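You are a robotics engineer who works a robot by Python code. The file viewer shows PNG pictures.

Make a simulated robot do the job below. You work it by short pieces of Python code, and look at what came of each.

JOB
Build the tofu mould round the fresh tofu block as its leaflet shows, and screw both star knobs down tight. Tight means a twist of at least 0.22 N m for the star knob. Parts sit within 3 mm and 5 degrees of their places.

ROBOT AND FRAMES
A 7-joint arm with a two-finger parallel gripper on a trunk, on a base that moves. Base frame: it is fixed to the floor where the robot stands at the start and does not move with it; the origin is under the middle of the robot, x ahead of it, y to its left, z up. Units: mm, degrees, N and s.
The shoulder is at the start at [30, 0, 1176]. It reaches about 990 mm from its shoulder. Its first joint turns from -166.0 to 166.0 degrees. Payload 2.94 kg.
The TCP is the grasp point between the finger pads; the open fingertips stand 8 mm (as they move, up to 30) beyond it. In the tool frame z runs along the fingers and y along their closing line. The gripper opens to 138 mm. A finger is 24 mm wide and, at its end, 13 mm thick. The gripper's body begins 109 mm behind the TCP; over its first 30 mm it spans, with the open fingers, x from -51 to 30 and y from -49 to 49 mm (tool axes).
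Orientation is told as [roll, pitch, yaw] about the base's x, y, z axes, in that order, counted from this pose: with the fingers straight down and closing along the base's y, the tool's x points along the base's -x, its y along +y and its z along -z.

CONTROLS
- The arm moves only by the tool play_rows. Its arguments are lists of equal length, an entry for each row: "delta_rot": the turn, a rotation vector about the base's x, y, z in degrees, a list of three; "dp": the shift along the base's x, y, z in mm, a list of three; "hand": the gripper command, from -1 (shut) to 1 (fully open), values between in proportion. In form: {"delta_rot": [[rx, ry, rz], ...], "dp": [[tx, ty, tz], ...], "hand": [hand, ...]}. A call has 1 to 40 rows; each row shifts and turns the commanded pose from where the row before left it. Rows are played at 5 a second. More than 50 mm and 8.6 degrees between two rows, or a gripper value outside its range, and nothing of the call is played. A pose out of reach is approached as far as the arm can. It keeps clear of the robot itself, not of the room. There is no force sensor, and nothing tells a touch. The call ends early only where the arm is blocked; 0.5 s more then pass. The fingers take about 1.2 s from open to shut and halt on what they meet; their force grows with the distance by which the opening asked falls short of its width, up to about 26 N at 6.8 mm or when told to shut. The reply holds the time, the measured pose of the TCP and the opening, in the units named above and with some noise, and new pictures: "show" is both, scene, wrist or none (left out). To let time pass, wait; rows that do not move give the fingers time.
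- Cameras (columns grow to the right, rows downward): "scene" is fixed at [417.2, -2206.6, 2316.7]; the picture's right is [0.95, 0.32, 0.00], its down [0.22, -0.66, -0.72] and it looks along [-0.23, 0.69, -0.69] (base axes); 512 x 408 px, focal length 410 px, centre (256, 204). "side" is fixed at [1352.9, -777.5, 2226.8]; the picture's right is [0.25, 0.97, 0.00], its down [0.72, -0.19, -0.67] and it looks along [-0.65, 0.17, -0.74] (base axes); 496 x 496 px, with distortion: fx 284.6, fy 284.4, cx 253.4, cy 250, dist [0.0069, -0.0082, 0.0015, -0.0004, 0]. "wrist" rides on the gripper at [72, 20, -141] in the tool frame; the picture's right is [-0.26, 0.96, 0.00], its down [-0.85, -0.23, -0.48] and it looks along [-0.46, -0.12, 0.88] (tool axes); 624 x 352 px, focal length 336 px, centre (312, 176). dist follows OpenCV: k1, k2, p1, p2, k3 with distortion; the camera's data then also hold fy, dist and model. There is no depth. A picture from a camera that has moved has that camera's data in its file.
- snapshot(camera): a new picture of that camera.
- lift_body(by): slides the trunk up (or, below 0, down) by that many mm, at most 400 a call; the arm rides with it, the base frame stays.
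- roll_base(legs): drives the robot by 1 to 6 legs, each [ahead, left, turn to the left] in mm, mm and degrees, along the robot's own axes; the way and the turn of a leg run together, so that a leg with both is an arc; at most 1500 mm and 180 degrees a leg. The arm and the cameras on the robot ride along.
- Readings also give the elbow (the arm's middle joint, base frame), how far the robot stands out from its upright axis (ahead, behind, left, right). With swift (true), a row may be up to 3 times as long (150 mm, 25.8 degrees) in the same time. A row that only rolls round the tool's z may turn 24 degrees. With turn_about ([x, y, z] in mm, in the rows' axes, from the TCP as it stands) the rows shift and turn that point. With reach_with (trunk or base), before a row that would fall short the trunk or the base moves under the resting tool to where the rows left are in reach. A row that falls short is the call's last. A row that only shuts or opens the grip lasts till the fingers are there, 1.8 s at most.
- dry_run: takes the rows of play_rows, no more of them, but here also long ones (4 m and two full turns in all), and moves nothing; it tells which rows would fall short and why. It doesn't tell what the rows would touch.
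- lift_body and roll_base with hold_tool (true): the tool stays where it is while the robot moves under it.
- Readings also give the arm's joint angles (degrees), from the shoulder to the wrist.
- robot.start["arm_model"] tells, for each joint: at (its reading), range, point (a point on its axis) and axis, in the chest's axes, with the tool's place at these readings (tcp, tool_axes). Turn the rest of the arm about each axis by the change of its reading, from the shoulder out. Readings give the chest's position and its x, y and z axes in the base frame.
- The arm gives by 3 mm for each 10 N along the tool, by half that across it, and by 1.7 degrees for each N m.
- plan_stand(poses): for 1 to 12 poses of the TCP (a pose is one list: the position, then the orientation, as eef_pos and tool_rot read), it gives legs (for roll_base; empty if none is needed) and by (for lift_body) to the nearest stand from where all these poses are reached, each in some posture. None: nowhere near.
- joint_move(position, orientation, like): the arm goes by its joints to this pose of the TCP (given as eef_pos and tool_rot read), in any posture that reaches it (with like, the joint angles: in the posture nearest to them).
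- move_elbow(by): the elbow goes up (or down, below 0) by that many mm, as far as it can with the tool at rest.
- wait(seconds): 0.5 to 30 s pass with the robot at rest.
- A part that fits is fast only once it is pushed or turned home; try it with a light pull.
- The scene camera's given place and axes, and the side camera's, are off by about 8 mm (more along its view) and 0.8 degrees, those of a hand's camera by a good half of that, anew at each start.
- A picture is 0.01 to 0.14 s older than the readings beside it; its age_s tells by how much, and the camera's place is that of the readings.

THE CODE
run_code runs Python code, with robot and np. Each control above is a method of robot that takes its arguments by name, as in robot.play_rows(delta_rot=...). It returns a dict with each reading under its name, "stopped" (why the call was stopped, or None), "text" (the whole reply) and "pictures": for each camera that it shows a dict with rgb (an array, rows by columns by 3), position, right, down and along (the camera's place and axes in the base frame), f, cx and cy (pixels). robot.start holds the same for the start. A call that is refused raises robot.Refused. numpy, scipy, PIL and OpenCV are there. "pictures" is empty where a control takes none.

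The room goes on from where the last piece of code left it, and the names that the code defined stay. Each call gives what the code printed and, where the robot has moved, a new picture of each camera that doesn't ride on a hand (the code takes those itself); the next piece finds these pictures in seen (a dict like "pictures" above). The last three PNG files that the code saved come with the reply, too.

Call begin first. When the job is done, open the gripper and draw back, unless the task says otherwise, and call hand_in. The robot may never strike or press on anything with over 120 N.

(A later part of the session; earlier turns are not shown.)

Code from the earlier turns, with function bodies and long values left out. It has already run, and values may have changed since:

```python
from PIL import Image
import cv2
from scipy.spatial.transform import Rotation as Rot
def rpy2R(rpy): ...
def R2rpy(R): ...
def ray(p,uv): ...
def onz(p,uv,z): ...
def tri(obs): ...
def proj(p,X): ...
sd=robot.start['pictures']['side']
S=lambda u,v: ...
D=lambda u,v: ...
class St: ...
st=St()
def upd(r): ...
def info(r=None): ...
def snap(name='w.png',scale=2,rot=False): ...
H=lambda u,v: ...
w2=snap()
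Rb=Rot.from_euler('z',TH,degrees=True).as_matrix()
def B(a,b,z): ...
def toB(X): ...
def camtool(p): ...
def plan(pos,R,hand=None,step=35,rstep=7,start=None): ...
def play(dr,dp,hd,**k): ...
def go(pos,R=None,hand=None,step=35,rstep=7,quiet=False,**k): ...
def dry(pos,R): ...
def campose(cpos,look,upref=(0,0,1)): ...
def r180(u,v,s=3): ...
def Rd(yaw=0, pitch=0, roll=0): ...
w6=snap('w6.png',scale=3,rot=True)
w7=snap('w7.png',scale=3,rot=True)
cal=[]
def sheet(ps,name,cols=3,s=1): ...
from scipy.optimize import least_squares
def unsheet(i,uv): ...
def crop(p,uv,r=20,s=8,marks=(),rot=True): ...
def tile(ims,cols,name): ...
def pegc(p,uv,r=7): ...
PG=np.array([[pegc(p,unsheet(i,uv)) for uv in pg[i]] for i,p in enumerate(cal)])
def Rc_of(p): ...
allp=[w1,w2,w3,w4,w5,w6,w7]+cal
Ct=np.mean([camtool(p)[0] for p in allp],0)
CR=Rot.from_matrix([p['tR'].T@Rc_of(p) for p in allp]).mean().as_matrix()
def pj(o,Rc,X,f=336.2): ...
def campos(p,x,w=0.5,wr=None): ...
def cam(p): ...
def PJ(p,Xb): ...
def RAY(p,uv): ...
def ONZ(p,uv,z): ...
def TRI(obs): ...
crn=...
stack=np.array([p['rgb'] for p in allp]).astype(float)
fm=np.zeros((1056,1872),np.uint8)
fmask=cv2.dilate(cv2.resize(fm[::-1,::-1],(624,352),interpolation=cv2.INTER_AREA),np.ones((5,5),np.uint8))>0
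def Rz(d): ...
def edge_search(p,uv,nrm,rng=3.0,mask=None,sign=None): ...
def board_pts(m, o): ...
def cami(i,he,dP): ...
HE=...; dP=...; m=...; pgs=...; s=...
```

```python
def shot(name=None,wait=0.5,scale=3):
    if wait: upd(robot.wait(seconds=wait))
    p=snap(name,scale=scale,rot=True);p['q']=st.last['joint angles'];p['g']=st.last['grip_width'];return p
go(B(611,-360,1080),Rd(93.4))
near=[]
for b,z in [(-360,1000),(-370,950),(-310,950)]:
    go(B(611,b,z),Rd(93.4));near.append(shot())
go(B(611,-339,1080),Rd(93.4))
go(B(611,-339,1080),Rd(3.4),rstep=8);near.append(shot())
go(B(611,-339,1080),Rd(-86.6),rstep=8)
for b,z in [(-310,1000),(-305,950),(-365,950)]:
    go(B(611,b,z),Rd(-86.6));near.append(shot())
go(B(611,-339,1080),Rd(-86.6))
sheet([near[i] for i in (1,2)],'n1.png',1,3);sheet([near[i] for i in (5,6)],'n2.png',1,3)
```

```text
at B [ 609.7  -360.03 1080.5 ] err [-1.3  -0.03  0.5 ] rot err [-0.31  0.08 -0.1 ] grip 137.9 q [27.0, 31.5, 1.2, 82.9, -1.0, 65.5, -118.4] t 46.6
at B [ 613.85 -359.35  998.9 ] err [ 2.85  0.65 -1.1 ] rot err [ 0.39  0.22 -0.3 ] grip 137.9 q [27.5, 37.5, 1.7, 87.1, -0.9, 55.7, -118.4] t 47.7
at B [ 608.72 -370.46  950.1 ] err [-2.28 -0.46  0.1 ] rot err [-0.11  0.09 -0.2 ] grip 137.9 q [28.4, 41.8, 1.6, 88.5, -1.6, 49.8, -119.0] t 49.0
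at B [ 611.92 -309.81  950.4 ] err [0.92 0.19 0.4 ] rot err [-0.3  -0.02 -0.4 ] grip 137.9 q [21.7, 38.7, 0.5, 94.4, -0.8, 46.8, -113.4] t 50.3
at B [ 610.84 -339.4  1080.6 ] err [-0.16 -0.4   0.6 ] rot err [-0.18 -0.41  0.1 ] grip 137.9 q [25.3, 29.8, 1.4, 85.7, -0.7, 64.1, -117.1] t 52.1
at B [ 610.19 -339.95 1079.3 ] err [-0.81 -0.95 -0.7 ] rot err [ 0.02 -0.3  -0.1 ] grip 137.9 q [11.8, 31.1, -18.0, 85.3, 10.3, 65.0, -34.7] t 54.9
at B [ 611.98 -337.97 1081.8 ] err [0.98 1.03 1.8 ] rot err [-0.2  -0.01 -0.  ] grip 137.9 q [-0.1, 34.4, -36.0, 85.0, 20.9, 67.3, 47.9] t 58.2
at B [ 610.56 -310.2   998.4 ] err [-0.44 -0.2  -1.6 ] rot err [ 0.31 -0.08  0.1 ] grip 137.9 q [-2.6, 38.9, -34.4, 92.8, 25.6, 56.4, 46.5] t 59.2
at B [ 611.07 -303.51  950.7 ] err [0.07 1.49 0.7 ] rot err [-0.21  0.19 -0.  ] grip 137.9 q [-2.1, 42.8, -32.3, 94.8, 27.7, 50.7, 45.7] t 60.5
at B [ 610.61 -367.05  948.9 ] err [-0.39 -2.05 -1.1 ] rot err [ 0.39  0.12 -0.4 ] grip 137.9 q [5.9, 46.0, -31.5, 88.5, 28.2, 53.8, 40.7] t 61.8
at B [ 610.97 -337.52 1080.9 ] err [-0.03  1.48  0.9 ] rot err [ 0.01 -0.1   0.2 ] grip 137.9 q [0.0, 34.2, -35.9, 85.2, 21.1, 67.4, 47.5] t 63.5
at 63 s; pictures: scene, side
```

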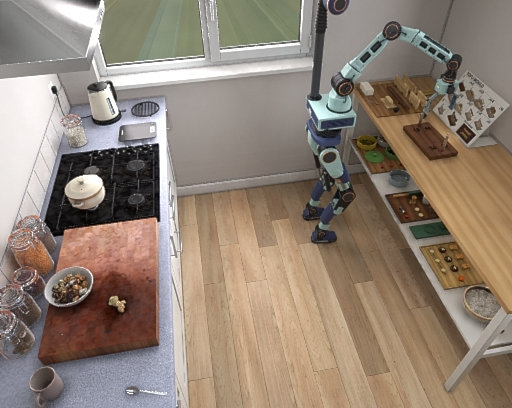

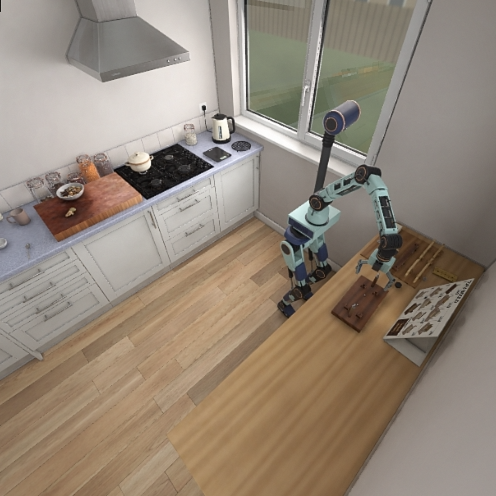

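View /workdir/runs/start0/n1.png

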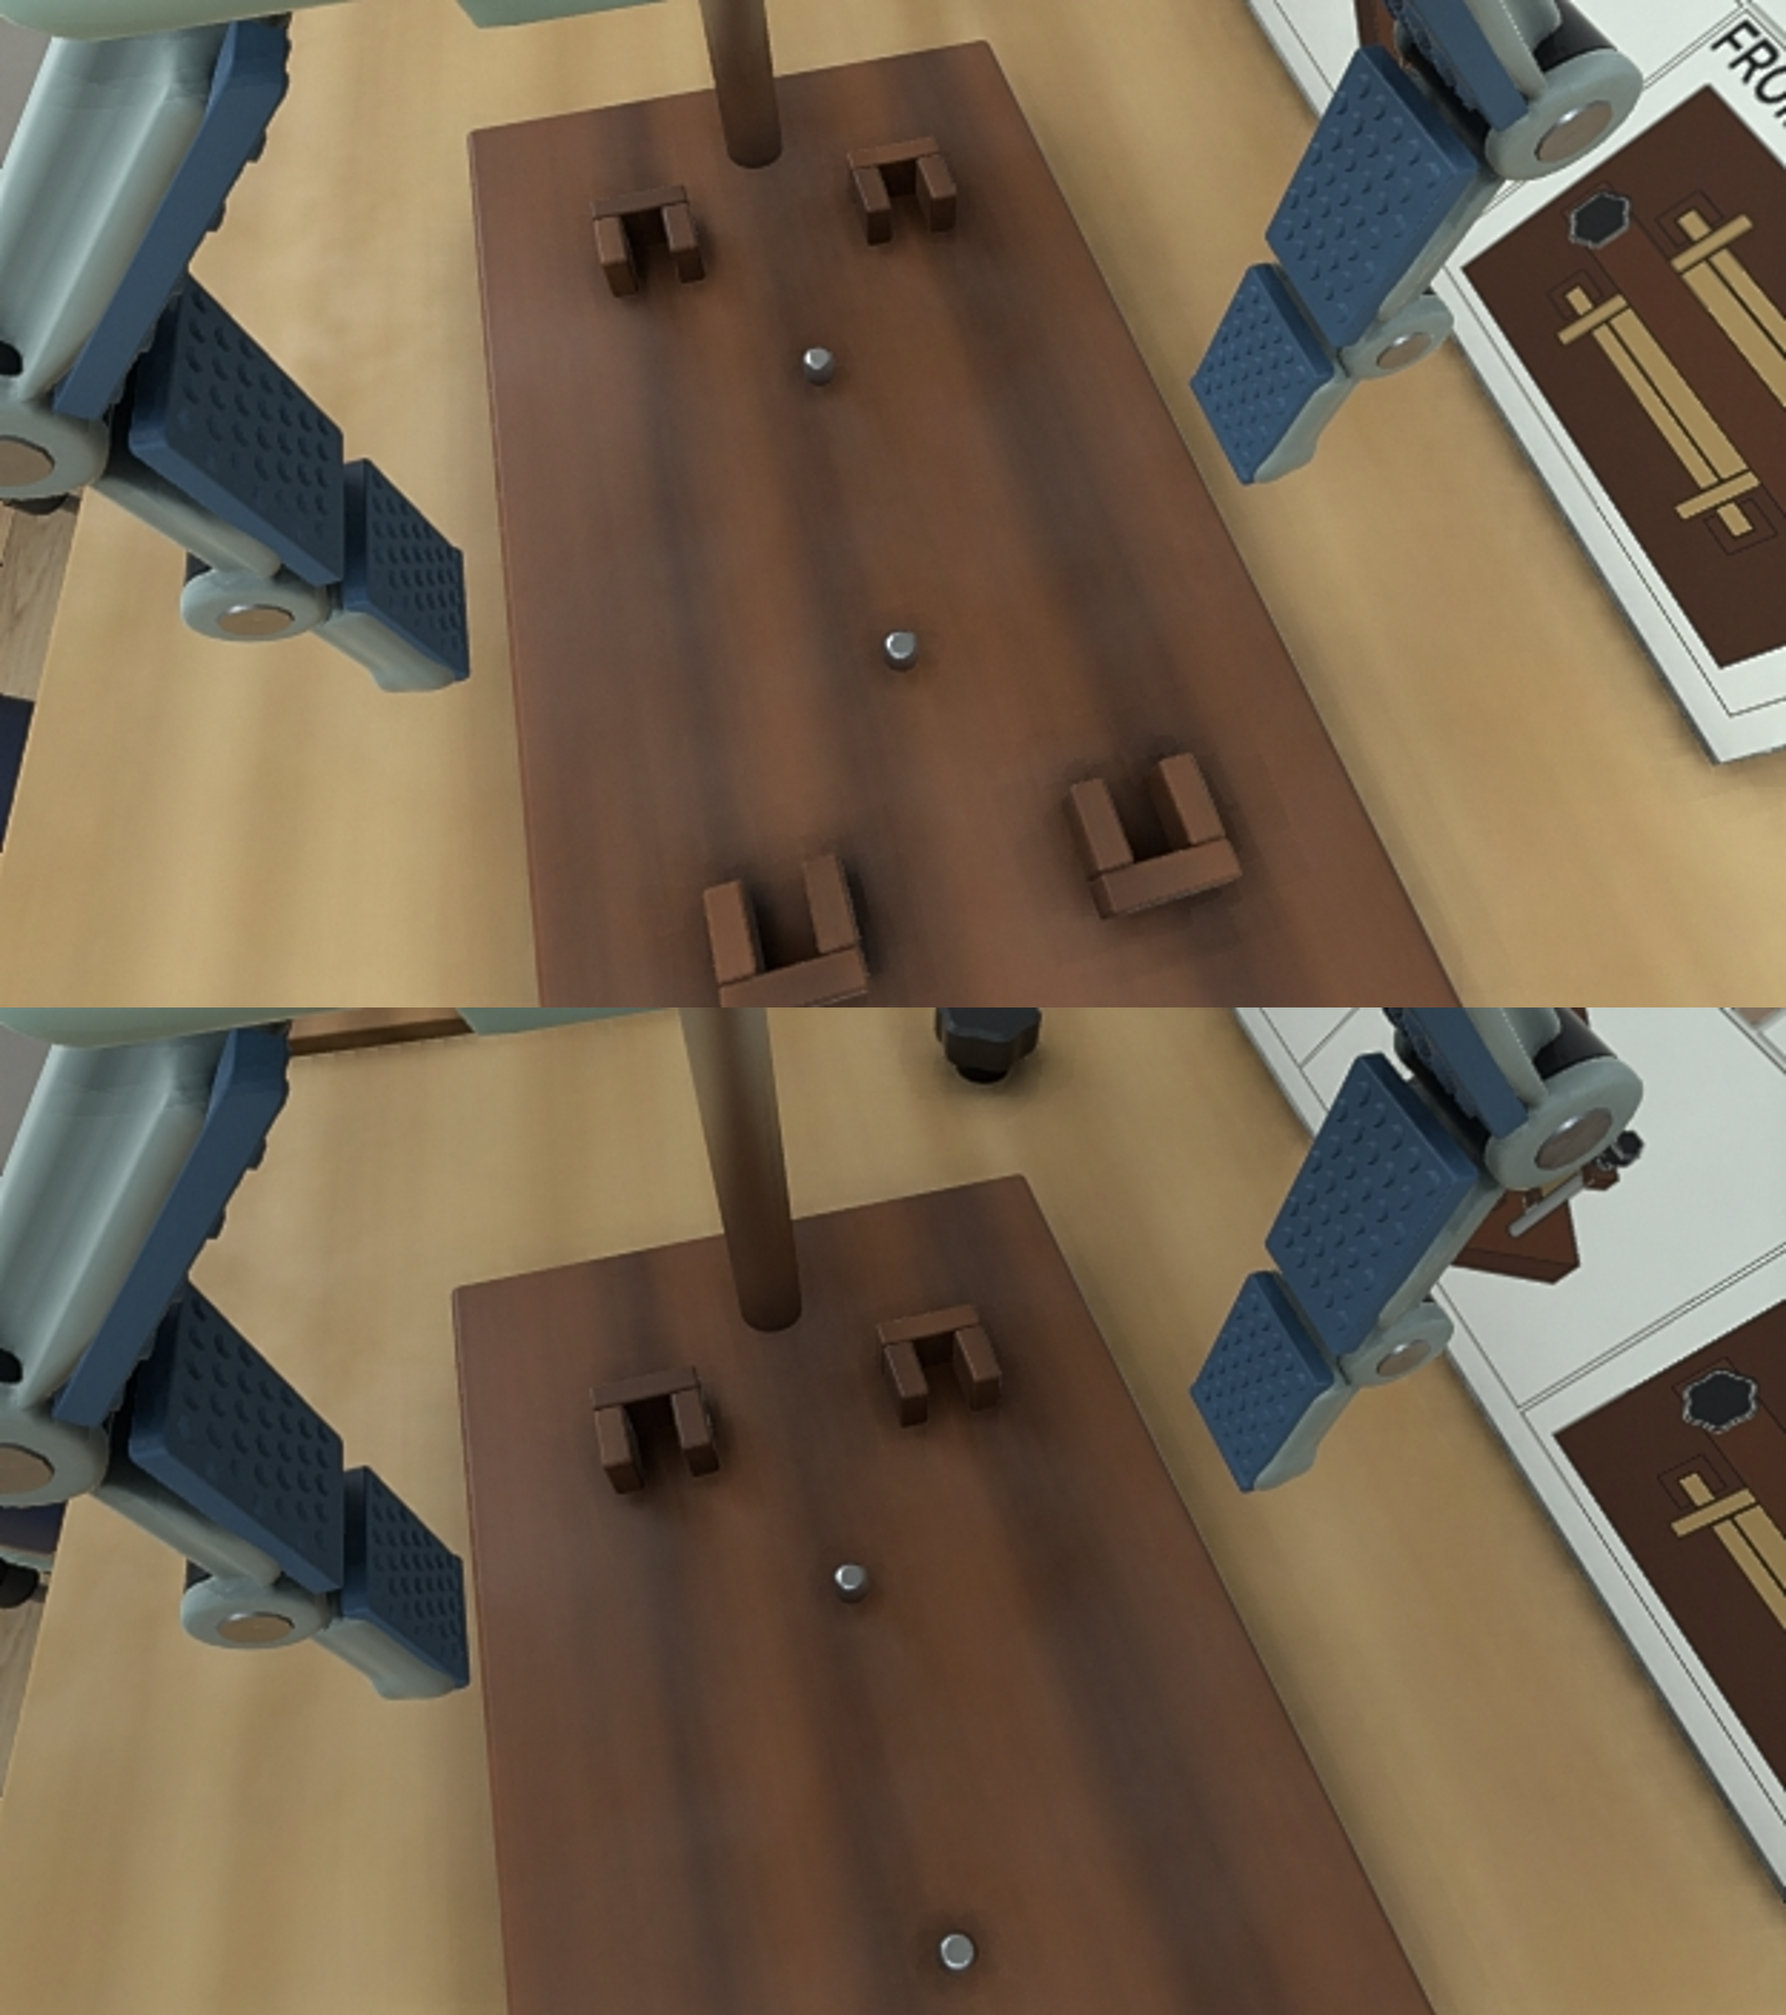

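View /workdir/runs/start0/n2.png

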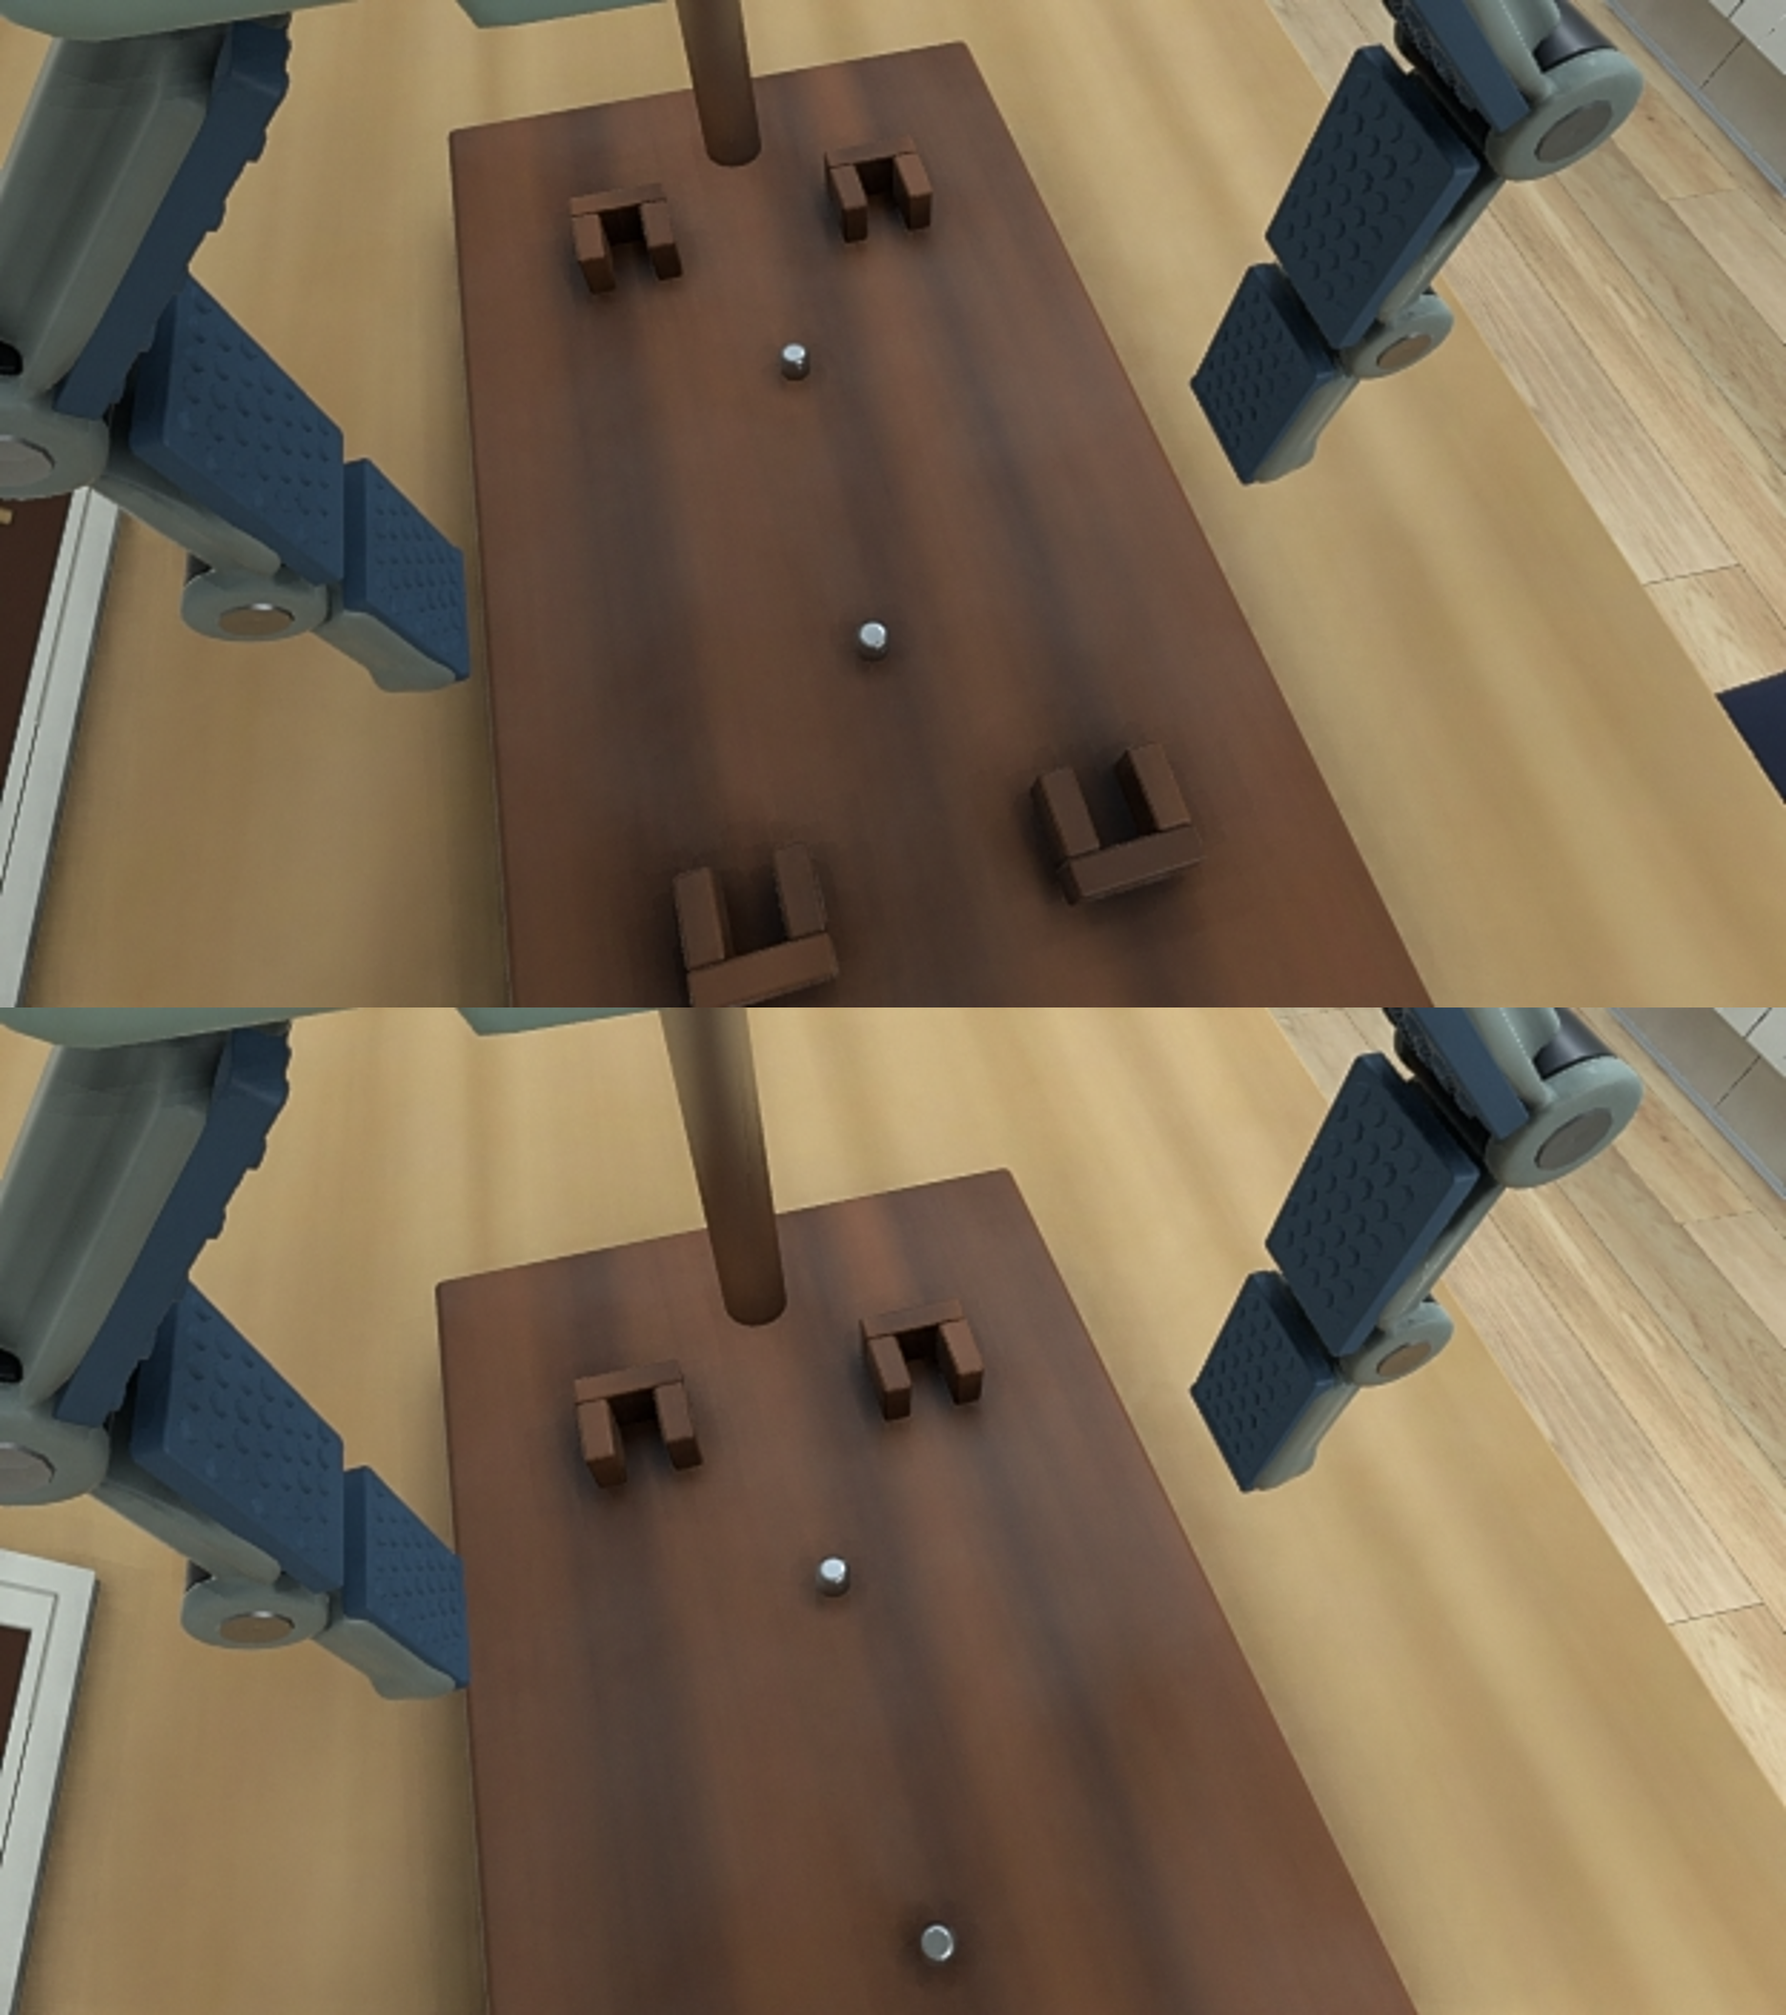

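```python
cal=cal[:10]+near+[w2]
PG=[np.array([pegc(p,uv,8) for uv in PJ(p,pgs.reshape(2,3))]) for p in cal]
dP=np.zeros((len(cal),6))
for it in range(3):
    obs=[]
    for i,p in enumerate(cal):
        o,Rc=cami(i,HE,dP);P,d=board_pts(m,toB(o));uv=pj(o,Rc,P@Rb.T);t=pj(o,Rc,(P+d)@Rb.T)-uv;t/=np.linalg.norm(t,axis=1)[:,None];n=np.stack([-t[:,1],t[:,0]],1)
        c=pj(o,Rc,B(m[0],m[1],m[5]));n*=np.sign(((uv-c)*n).sum(1))[:,None]
        e,ok,_=edge_search(p,uv,n,3 if it==0 else 2,fmask,sign=1)
        ol=(toB(o)-[m[0],m[1],0])@Rz(m[2]);Pl=(P-[m[0],m[1],0])@Rz(m[2])
        ok&=(P[:,2]>880)
        ok&=~((np.abs(np.abs(Pl[:,0])-m[3]/2)<.01)&(ol[0]*np.sign(Pl[:,0])>m[3]/2-12))
        ok&=~((np.abs(np.abs(Pl[:,1])-m[4]/2)<.01)&(ol[1]*np.sign(Pl[:,1])>m[4]/2-12))
        obs.append((e,n,ok,toB(o)))
    def fun(x):
        he=x[:6];mm=np.r_[x[6:12],865];pp=x[12:18].reshape(2,3);d=x[18:].reshape(-1,6);r=[]
        for i,(e,n,ok,ob) in enumerate(obs):
            o,Rc=cami(i,he,d);P,_=board_pts(mm,ob)
            r.append((((pj(o,Rc,P@Rb.T)-e)*n).sum(1))[ok]/0.6);r.append((pj(o,Rc,pp@Rb.T)-PG[i]).ravel()/0.3)
        rr=np.concatenate(r);rr=np.sign(rr)*np.sqrt(np.log1p(rr**2))
        return np.concatenate([rr,he[:3]/6,he[3:]/.5,d[:,:3].ravel()/.55,d[:,3:].ravel()/.06])
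    s=least_squares(fun,np.r_[HE,m[:6],pgs,dP.ravel()])
    HE=s.x[:6];m=np.r_[s.x[6:12],865];pgs=s.x[12:18];dP=s.x[18:].reshape(-1,6)
    print(HE,m,pgs,np.median(np.abs(s.fun))*.6)
print(dP[:,:3].T)
print(np.sqrt(np.diag(np.linalg.inv(s.jac.T@s.jac)))[:18])
for i,p in enumerate(cal): p['fix']=cami(i,HE,dP)
from PIL import ImageDraw
def ortho(p,c,yaw,z,w,h,s=6,gain=1.0,grid=10,lab=True):
    # picture up = +x of the local frame, left = +y ; c = centre (a,b)
    yy,xx=np.mgrid[0:int(h*s),0:int(w*s)]
    L=np.stack([h/2-(yy+.5)/s,w/2-(xx+.5)/s,np.zeros(xx.shape)],-1)
    X=L@Rz(yaw).T+[c[0],c[1],z]
    ps=p if isinstance(p,list) else [p];acc=[]
    for q in ps:
        uv=PJ(q,X).astype(np.float32)-.5
        acc.append(cv2.remap(q['rgb'],uv[...,0],uv[...,1],cv2.INTER_CUBIC).astype(float))
    a=np.clip(np.mean(acc,0)*gain,0,255).astype(np.uint8)
    im=Image.fromarray(a);d=ImageDraw.Draw(im)
    if grid:
        gx=np.arange(-(h//2//grid)*grid,h/2,grid);gy=np.arange(-(w//2//grid)*grid,w/2,grid)
        for x in gx:
            for y in gy:
                u,v=(w/2-y)*s,(h/2-x)*s;d.ellipse([u-1,v-1,u+1,v+1],fill=(0,255,255))
        if lab:
            for x in gx: d.text((2,(h/2-x)*s-5),'%g'%x,fill=(255,255,0))
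            for y in gy: d.text(((w/2-y)*s-8,2),'%g'%y,fill=(255,255,0))
    return np.array(im)
MC=m[:2].copy();MY=m[2];ZB=m[5]
for z in (898,900,902,904):
    pass
tile([ortho([near[1],near[2],near[5]],(Rz(MY)@[0,90,0])[:2]+MC,MY,z,50,110,7,1.6) for z in (898,900,902,904)],4,'o.png')
```

```text
[-5.   -3.46 -6.15 -0.45 -0.32  0.24] [ 611.97 -338.89    3.31  169.18  319.19  889.98  865.  ] [ 609.51 -298.91  898.29  614.12 -378.84  898.28] 0.066607988350443
[-4.98 -3.41 -6.18 -0.45 -0.32  0.24] [ 611.96 -338.89    3.32  169.2   319.24  889.96  865.  ] [ 609.5  -298.91  898.29  614.12 -378.84  898.28] 0.06429753976622057
[-4.98 -3.41 -6.19 -0.45 -0.32  0.24] [ 611.96 -338.9     3.32  169.2   319.23  889.98  865.  ] [ 609.5  -298.91  898.3   614.12 -378.84  898.29] 0.06469563123703032
[[-0.3   0.19  0.63 -0.28 -0.06  0.39 -0.13 -0.53  0.3   0.39 -0.15  0.34 -0.24  0.17  0.41 -0.35 -0.48 -0.31]
 [-0.5  -0.06  0.26 -0.16 -0.06 -0.63 -0.32  0.59  0.03  0.09 -0.7   0.28  0.01  0.41  0.52 -0.16  0.17  0.26]
 [ 0.33  0.16 -0.07  0.13  0.02 -0.76 -0.15  0.07  0.11  0.16 -0.21 -0.07 -0.22  0.2   0.47 -0.11  0.02 -0.07]]
[0.38 0.54 1.09 0.04 0.07 0.14 0.15 0.16 0.15 0.35 0.61 1.11 0.18 0.18 1.11 0.2  0.19 1.11]
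at 63 s; pictures: o.png
```

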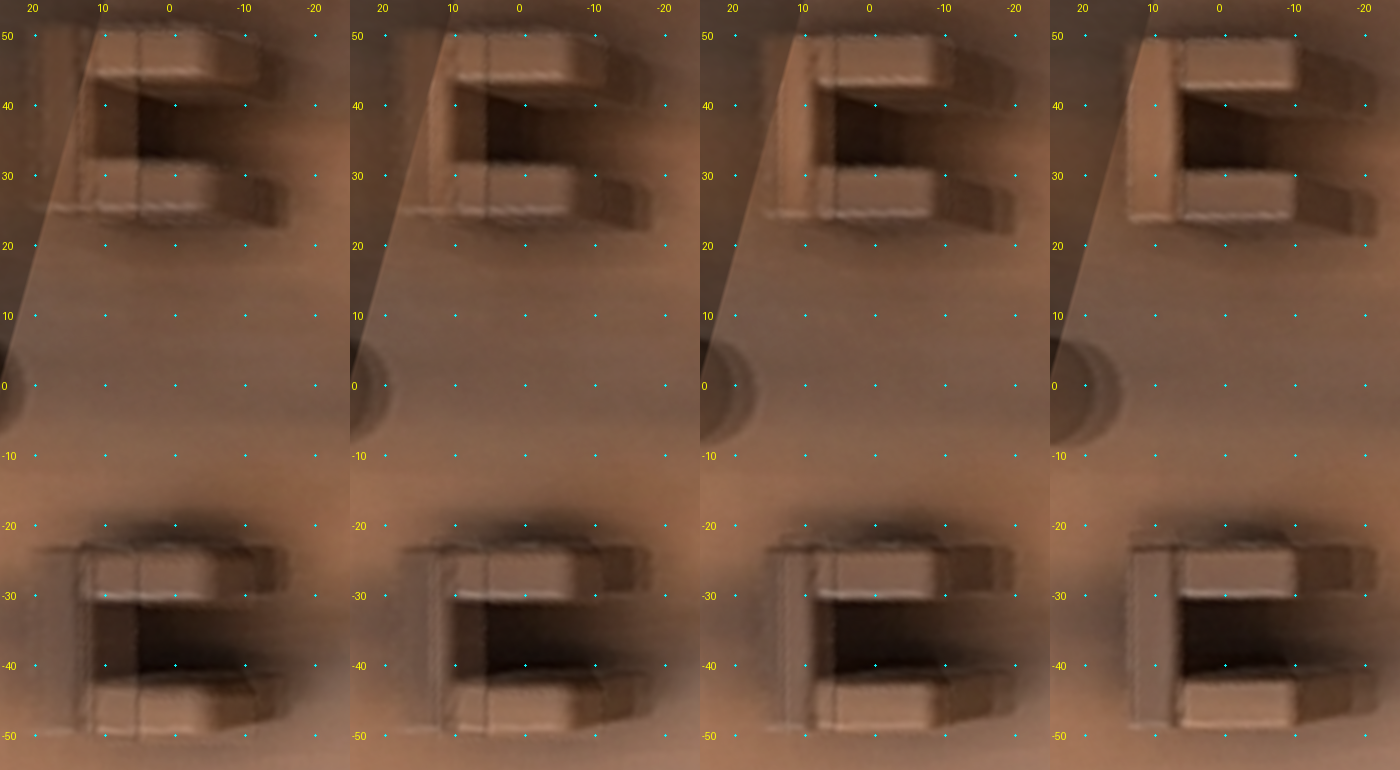

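```python
def camT():
    return Ct+CR@HE[:3],CR@Rot.from_rotvec(HE[3:],degrees=True).as_matrix()
def rayT(uv):
    o,Rc=camT();d=Rc@np.array([(uv[0]-312)/336.2,(uv[1]-176)/336.2,1]);return o,d/np.linalg.norm(d)
def onT(uv,ax,val):
    o,d=rayT(uv);return o+d*(val-o[ax])/d[ax]
def PJT(X): return pj(*camT(),np.asarray(X,float))
print(camT())
for uv,y in [((484,575),69),((491,708),69),((1249,402),-69),((1305,505),-69),((385,483),69),((362,640),69),((1335,280),-69),((1397,392),-69)]:
    print(onT(r180(*uv),1,y))
def M(x,y,z): return np.array([MC[0],MC[1],0])+Rz(MY)@np.array([x,y,z],float)
def toM(X): return (np.asarray(X)-[MC[0],MC[1],0])@Rz(MY)
def draw(p,polys,box=None,s=4,gain=1.0,col=(0,255,0),tool=False,uvs=False):
    # rotated picture, with 3D polylines; box in rotated 1x pixels
    a=np.clip(p['rgb'][::-1,::-1].astype(float)*gain,0,255).astype(np.uint8)
    x0,y0,x1,y1=box or (0,0,624,352)
    a=np.array(Image.fromarray(a).crop((x0,y0,x1,y1)).resize(((x1-x0)*s,(y1-y0)*s),Image.BICUBIC))
    for P in polys:
        c=col;tl=tool
        if isinstance(P,tuple): P,c,tl=P
        uv=(PJT(P) if tl else PJ(p,P));q=((np.array([624,352])-uv-[x0,y0])*s-.5)*16
        cv2.polylines(a,[np.round(q).astype(np.int32)],False,c,1,cv2.LINE_AA,4)
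    return a
def circ(c,r,n=25): t=np.linspace(0,2*np.pi,n);return np.array(c,float)+np.stack([r*np.cos(t),r*np.sin(t),0*t],1)
def around(p,X,rx,ry=None):
    ry=ry or rx;u,v=np.round(np.array([624,352])-PJ(p,X)).astype(int);return (u-rx,v-ry,u+rx,v+ry)
tips={0:(154,112),1:(833,221),2:(1611,229),3:(147,423),4:(939,665),6:(204,739),9:(161,1213)}
X,res=TRI([(cal[i],unsheet(i,uv)) for i,uv in tips.items()]);print(toM(X),res)
tips={1:(1008,3),2:(1515,3),5:(1765,510),6:(452,910),7:(918,985),8:(1567,1035)}
X,res=TRI([(cal[i],unsheet(i,uv)) for i,uv in tips.items()]);print(toM(X),res)
ims=[]
for i,sg in [(0,1),(1,1),(3,1),(6,1),(4,1),(5,-1),(6,-1),(3,-1)]:
    sg2=-sg if False else sg
    ims.append(draw(cal[i],[circ(M(0,130*sg,z),r) for z,r in [(890,8),(980,8),(1005,4)]],around(cal[i],M(0,130*sg,992),24),8))
tile(ims,4,'o.png')
```

```text
(array([  79.82,   17.07, -145.69]), array([[-0.27, -0.84, -0.46],
       [ 0.96, -0.23, -0.13],
       [ 0.  , -0.48,  0.88]]))
[-11.29  69.     4.61]
[12.81 69.    3.68]
[-11.29 -69.     6.72]
[ 12.   -69.     6.12]
[ -7.87  69.   -29.99]
[ 18.39  69.   -36.39]
[ -5.62 -69.   -31.63]
[ 14.81 -69.   -30.31]
[   3.6    92.58 1050.87] [ 36.66  42.8   45.12 168.62  26.85  24.48  23.79]
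[  -0.43 -126.09 1010.66] [0.75 1.39 0.78 0.79 1.71 2.65]
at 63 s; pictures: o.png
```

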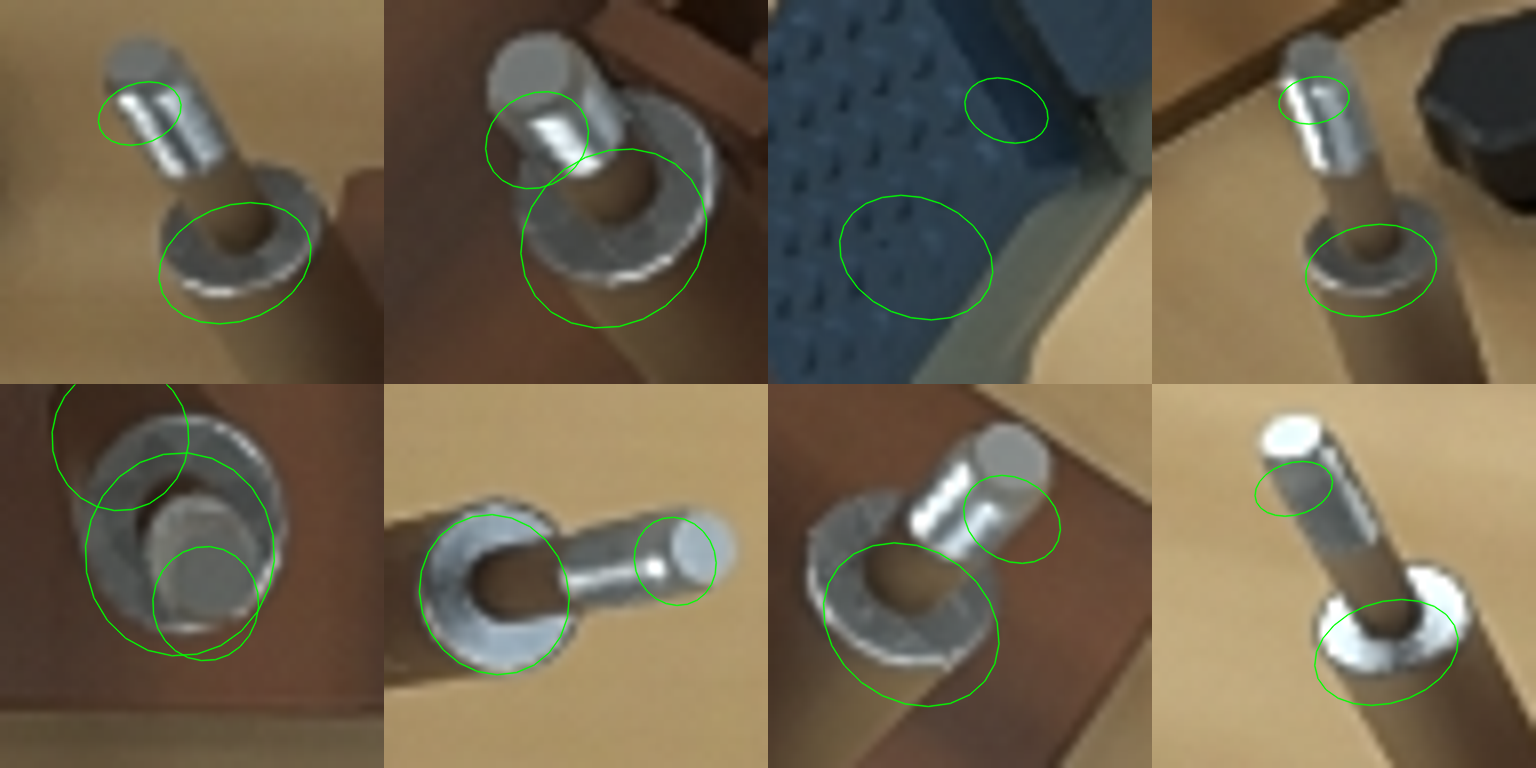

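```python
def unbox(box,s,uv): return np.array([624-(box[0]+uv[0]/s),352-(box[1]+uv[1]/s)])
dat={1:[(0,(142,66),(241,229)),(1,(155,75),(234,187)),(6,(160,52),(222,244)),(4,(203,166),(180,136))],-1:[(5,(319,164),(118,202)),(6,(242,74),(135,193)),(3,(139,52),(241,233))]}
for sg,l in dat.items():
    for k in (1,2):
        X,res=TRI([(cal[e[0]],unbox(around(cal[e[0]],M(0,130*sg,992),24),8,e[k])) for e in l]);print(sg,k,toM(X),res)
for n,a,b in [('bar hole L',(328,731),(372,354)),('bar hole R',(988,722),(1015,353)),('knob1',(1217,567),(1236,231)),('knob2',(1027,926),(1055,522)),
 ('lid FL',(595,873),(632,487)),('lid FR',(926,872),(955,488)),('lid NL',(575,1047),(615,631)),('lid NR',(927,1044),(958,631)),
 ('hdl FL',(644,920),(684,495)),('hdl FR',(847,918),(882,495)),('hdl NL',(640,993),(680,549)),('hdl NR',(847,991),(882,549)),
 ('e1 FL',(726,503),(762,127)),('e1 FR',(1034,505),(1060,129)),('e2 FL',(736,379),(770,27)),('e2 FR',(1027,380),(1051,30)),
 ('e1 bot R',(1020,588),(1042,262)),('l1 FR',(600,502),(638,124)),('l1 botR',(645,589),(675,260)),('l2 FR',(618,378),(655,25)),('plate NR',(688,388),(717,100)),('plate h',(659,352),(689,62)),('tray FR',(1067,423),(1085,126)),('leaf',(1042,385),(1062,98))]:
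    print(n,*TRI([(w6,r180(*a)),(w7,r180(*b))]))
```

```text
1 1 [   0.19  126.51 1012.38] [0.57 0.47 0.81 1.46]
1 2 [  0.2  127.06 985.62] [0.27 0.   0.27 0.53]
-1 1 [   0.05 -126.62 1012.84] [0.19 0.15 0.15]
-1 2 [   0.05 -126.62  986.21] [0.21 0.13 0.14]
bar hole L [627.48 270.2  893.38] [0.46 0.46]
bar hole R [629.44  17.72 893.14] [0.13 0.13]
knob1 [696.   -81.77 888.5 ] [0.07 0.07]
knob2 [555.19   6.13 893.34] [0.05 0.05]
lid FL [576.01 166.66 880.26] [0.29 0.29]
lid FR [575.04  42.2  881.58] [0.1 0.1]
lid NL [517.67 166.17 881.01] [0.41 0.41]
lid NR [516.98  42.27 881.89] [0.13 0.13]
hdl FL [557.96 139.26 910.11] [0.39 0.39]
hdl FR [557.82  69.77 910.51] [0.35 0.35]
hdl NL [535.28 137.33 914.92] [0.15 0.15]
hdl NR [535.04  69.19 915.35] [0.13 0.13]
e1 FL [703.24 117.13 936.98] [0.46 0.46]
e1 FR [701.33   1.47 939.36] [0.01 0.01]
e2 FL [757.64 117.03 937.2 ] [0.43 0.43]
e2 FR [757.34   1.37 937.76] [0.1 0.1]
e1 bot R [693.58   0.26 869.97] [0.19 0.19]
l1 FR [703.39 164.3  937.62] [0.21 0.21]
l1 botR [693.82 163.19 869.19] [0.16 0.16]
l2 FR [757.91 163.69 937.2 ] [0.41 0.41]
plate NR [801.32 155.36 858.91] [0.42 0.42]
plate h [814.76 168.23 869.73] [0.41 0.41]
tray FR [777.32 -25.74 867.89] [0.49 0.49]
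leaf [801.62 -16.38 862.31] [0.02 0.02]
at 63 s; pictures: none, as the robot has not moved
```

```python
print(toB(onz(sd,(391,221),860)),toB(onz(sd,(485,268),860)),ONZ(w6,r180(0,700),860),ONZ(w6,r180(60,535),860),ONZ(w6,r180(700,80),860))
print('floor line',toB(onz(sd,(262,222),0)),toB(onz(sd,(283,240),0)),'sill',toB(onz(sd,(368,190),900)),toB(onz(sd,(240,128),900)))
# commanded-pose tracking from here on
st.cpos=st.pos.copy();st.cR=st.R.copy();LOG=[]
def go(pos,R=None,hand=None,step=35,rstep=7,quiet=False,**k):
    R=st.cR if R is None else R
    pos=np.asarray(pos,float)
    r=play(*plan(pos,R,hand,step,rstep,start=(st.cpos,st.cR)),**k)
    e=st.pos-pos;er=Rot.from_matrix(st.R@R.T).as_rotvec(degrees=True)
    if r['stopped']: st.cpos=st.pos.copy();st.cR=st.R.copy()
    else: st.cpos=pos.copy();st.cR=R.copy()
    LOG.append((toB(pos),toB(e),toB(er)))
    if not quiet: print('to',toB(pos),'err',toB(e),'rot',toB(er),'g',r['grip_width'],'q',r['joint angles'])
    return r
def gb(x,R=None,**k): return go(B(*x),R,**k)
def hand_of(w): return float(np.clip(w/69-1,-1,1))
def grip(w,quiet=False):
    r=play([[0,0,0]],[[0,0,0]],[hand_of(w)])
    if not quiet: print('grip asked',w,'is',r['grip_width'],'err',toB(st.pos-st.cpos))
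    return r['grip_width']
gb((520,-339,1100),Rd(0),rstep=8)
gb((500,-560,1060),Rd(0))
gp=[]
for w in (110,85,62,40,25,10,0):
    grip(w);gp.append(shot())
sheet(gp[1:],'g.png',3,1)
```

```text
[392.48 410.39 860.  ] [1001.19  434.65  860.  ] [648.67 427.32 860.  ] [723.49 427.44 860.  ] [1002.65  166.17  860.  ]
floor line [-885.77  416.17    0.  ] [-523.7   377.77    0.  ] sill [104.51 558.78 900.  ] [-1360.69   543.71   900.  ]
to [ 520. -339. 1100.] err [-0.23 -0.11 -1.4 ] rot [-0.2 -0.4 -0.1] g 137.9 q [11.8, 17.6, -20.9, 102.3, 7.3, 61.0, -34.8]
to [ 500. -560. 1060.] err [-0.71 -0.66 -1.  ] rot [-0.1 -0.   0.2] g 137.9 q [35.6, 40.2, -22.7, 74.5, 15.6, 68.3, -59.0]
grip asked 110 is 110.2 err [-0.7  -0.43 -1.1 ]
grip asked 85 is 84.9 err [-0.7  -0.43 -1.1 ]
grip asked 62 is 61.8 err [-0.7  -0.43 -1.1 ]
grip asked 40 is 40.0 err [-0.7  -0.43 -1.1 ]
grip asked 25 is 24.6 err [-0.7  -0.43 -1.1 ]
grip asked 10 is 10.0 err [-0.7  -0.43 -1.1 ]
grip asked 0 is 0.0 err [-0.7  -0.43 -1.1 ]
at 76 s; pictures: scene, side, g.png
```

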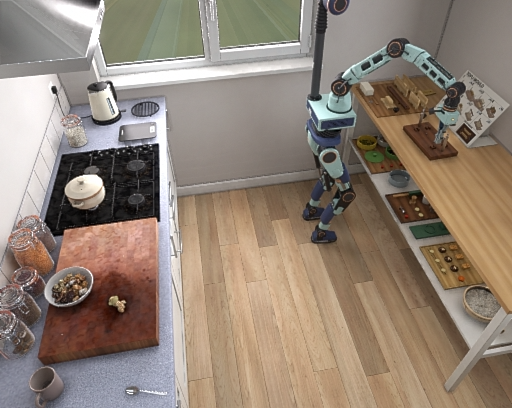

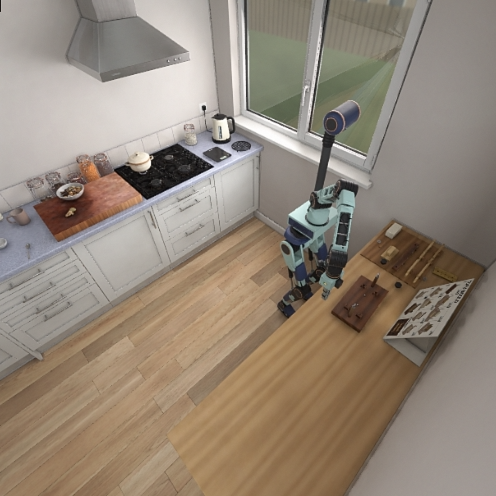

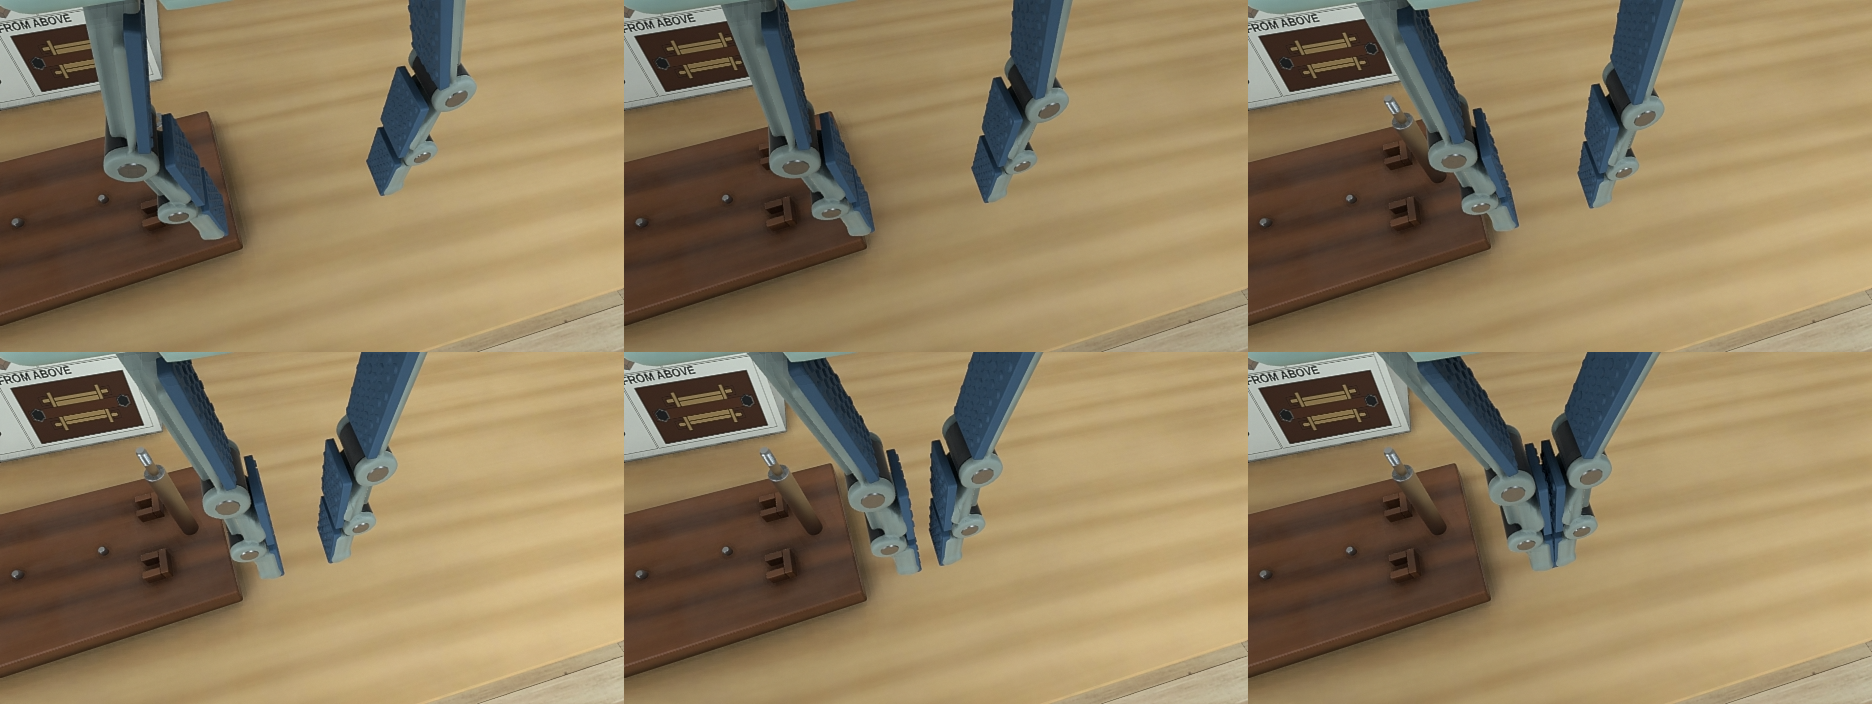

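```python
for i,(w,uv,uv2) in enumerate([(85,(382,195),(367,162)),(62,(987,202),(972,169)),(40,(1591,208),(1578,175)),(25,(329,563),(317,530)),(10,(940,566),(929,534)),(0,(1556,567),None)]):
    print(w,onT(unsheet(i,uv),0,12),onT(unsheet(i,uv),1,-w/2),onT(unsheet(i,uv2),1,-w/2) if uv2 else '')
def tipz(w): 
    # one link of length L turning about a pivot
    return float(np.interp(w,[0,10,25,40,62,85,110,138],[30,30,29.8,29,26.7,23,17,8]))
ims=[]
for p,w in zip(gp,(110,85,62,40,25,10,0)):
    z=tipz(w);pl=[np.array([[12,s*w/2,z-35],[12,s*w/2,z],[-12,s*w/2,z],[-12,s*w/2,z-35]]) for s in (1,-1)]
    u,v=np.round(np.array([624,352])-PJT([0,-w/2,z-10])).astype(int)
    ims.append(draw(p,pl,(u-35,v-40,u+35,v+40),5,tool=True))
tile(ims,4,'o.png')
```

```text
85 [ 12.   -42.89  23.8 ] [ 12.45 -42.5   22.68] [-10.96 -42.5   24.58]
62 [ 12.   -32.09  26.88] [ 13.5  -31.    23.06] [-11.05 -31.    27.73]
40 [ 12.   -20.37  28.12] [ 12.67 -20.    26.39] [-11.33 -20.    30.3 ]
25 [ 12.   -12.12  27.22] [ 11.11 -12.5   29.48] [-13.22 -12.5   33.74]
10 [12.  -4.6 26.7] [10.76 -5.   29.86] [-13.5   -5.    35.67]
0 [12.   -0.04 25.18] [12.18  0.   24.73]
at 76 s; pictures: o.png
```

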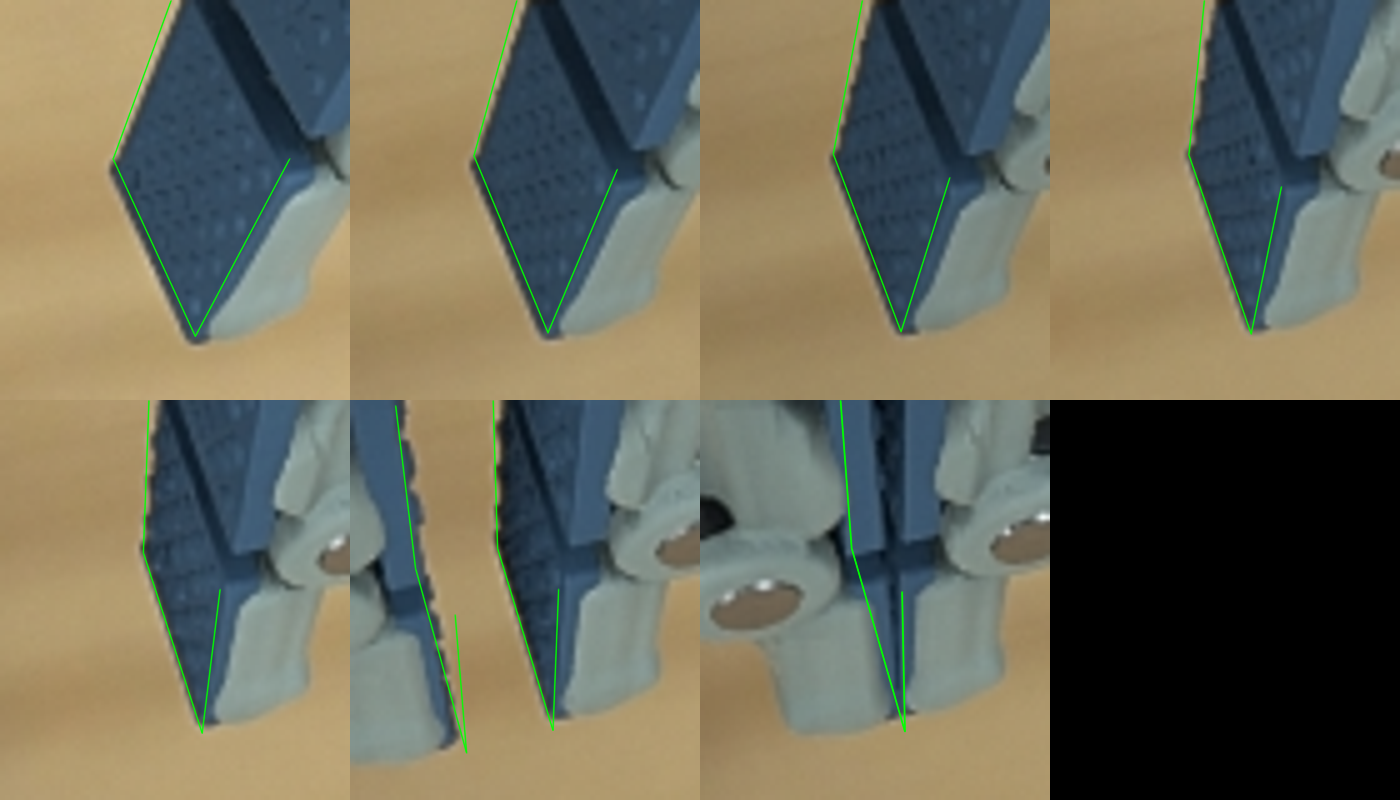

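```python
def tipz(w): return float(np.interp(w,[0,10,25,40,62,85,110,138],[28.5,29,29.5,29.3,27.6,24.3,18.3,8]))
def state():
    r=robot.snapshot(camera='wrist');p=dict(r['pictures']['wrist']);p['tpos']=st.pos.copy();p['tR']=st.R.copy()
    Rt=Rc_of(p)@CR.T
    return toB(st.pos-st.cpos),toB(np.array(p['position'])-Rt@Ct-st.cpos)
grip(62)
gb((500,-560,910))
for z in (900,896,893,891,890,889,888,887,886,885):
    gb((500,-560,z),quiet=True,step=2)
    e1,e2=state();print(z,e1,e2,st.last['grip_width'],st.last['joint angles'],st.last['chest position'])
    if e1[2]-LOG[-2][1][2]>3: break
gb((500,-560,930))
```

```text
grip asked 62 is 61.6 err [-0.7  -0.43 -1.1 ]
to [ 500. -560.  910.] err [-1.64 -0.48 -1.1 ] rot [0.  0.  0.2] g 61.6 q [36.7, 51.6, -20.0, 80.9, 20.2, 51.2, -62.3]
900 [-0.05 -0.91 -1.2 ] [-1.4   0.07 -0.76] 61.6 [36.9, 52.6, -19.7, 80.7, 20.4, 50.3, -62.4] [132.3, -62.8, 1177.5]
896 [-0.17 -2.78 -2.  ] [-0.94 -0.6  -2.43] 61.6 [37.0, 53.0, -19.6, 80.6, 20.4, 49.9, -62.4] [132.4, -62.8, 1177.5]
893 [-0.23 -1.03 -0.8 ] [-0.61 -0.24 -0.86] 61.6 [37.1, 53.2, -19.5, 80.6, 20.5, 49.7, -62.4] [132.4, -62.8, 1177.5]
891 [-0.18 -0.72 -1.6 ] [-1.22 -1.21 -1.71] 61.6 [37.1, 53.4, -19.4, 80.6, 20.5, 49.5, -62.5] [132.4, -62.9, 1177.5]
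890 [-0.94 -0.87 -1.5 ] [-0.28 -0.16 -1.14] 61.6 [37.2, 53.5, -19.4, 80.6, 20.6, 49.4, -62.5] [132.4, -62.8, 1177.5]
889 [-0.94 -0.87 -0.5 ] [-0.31 -0.2  -0.09] 61.6 [37.2, 53.5, -19.3, 80.6, 20.6, 49.3, -62.5] [132.2, -62.8, 1177.5]
888 [-0.99 -0.96  0.4 ] [-0.35 -0.17  0.83] 61.6 [37.2, 53.6, -19.3, 80.6, 20.6, 49.3, -62.5] [132.0, -62.7, 1177.5]
887 [-0.99 -0.96  1.4 ] [-0.31 -0.18  1.85] 61.6 [37.2, 53.6, -19.3, 80.5, 20.6, 49.3, -62.5] [131.8, -62.7, 1177.5]
886 [-0.99 -0.96  2.4 ] [-0.32 -0.25  2.77] 61.6 [37.2, 53.6, -19.3, 80.5, 20.6, 49.3, -62.5] [132.3, -63.1, 1176.2]
885 [-1.04 -1.04  3.3 ] [-0.34 -0.3   3.78] 61.6 [37.3, 53.7, -19.3, 80.4, 20.6, 49.4, -62.5] [132.1, -63.0, 1176.2]
to [ 500. -560.  930.] err [-0.57  0.64  0.3 ] rot [-0.1 -0.   0.2] g 61.6 q [36.7, 49.5, -20.1, 80.7, 19.1, 53.1, -61.6]
at 85 s; pictures: scene, side
```

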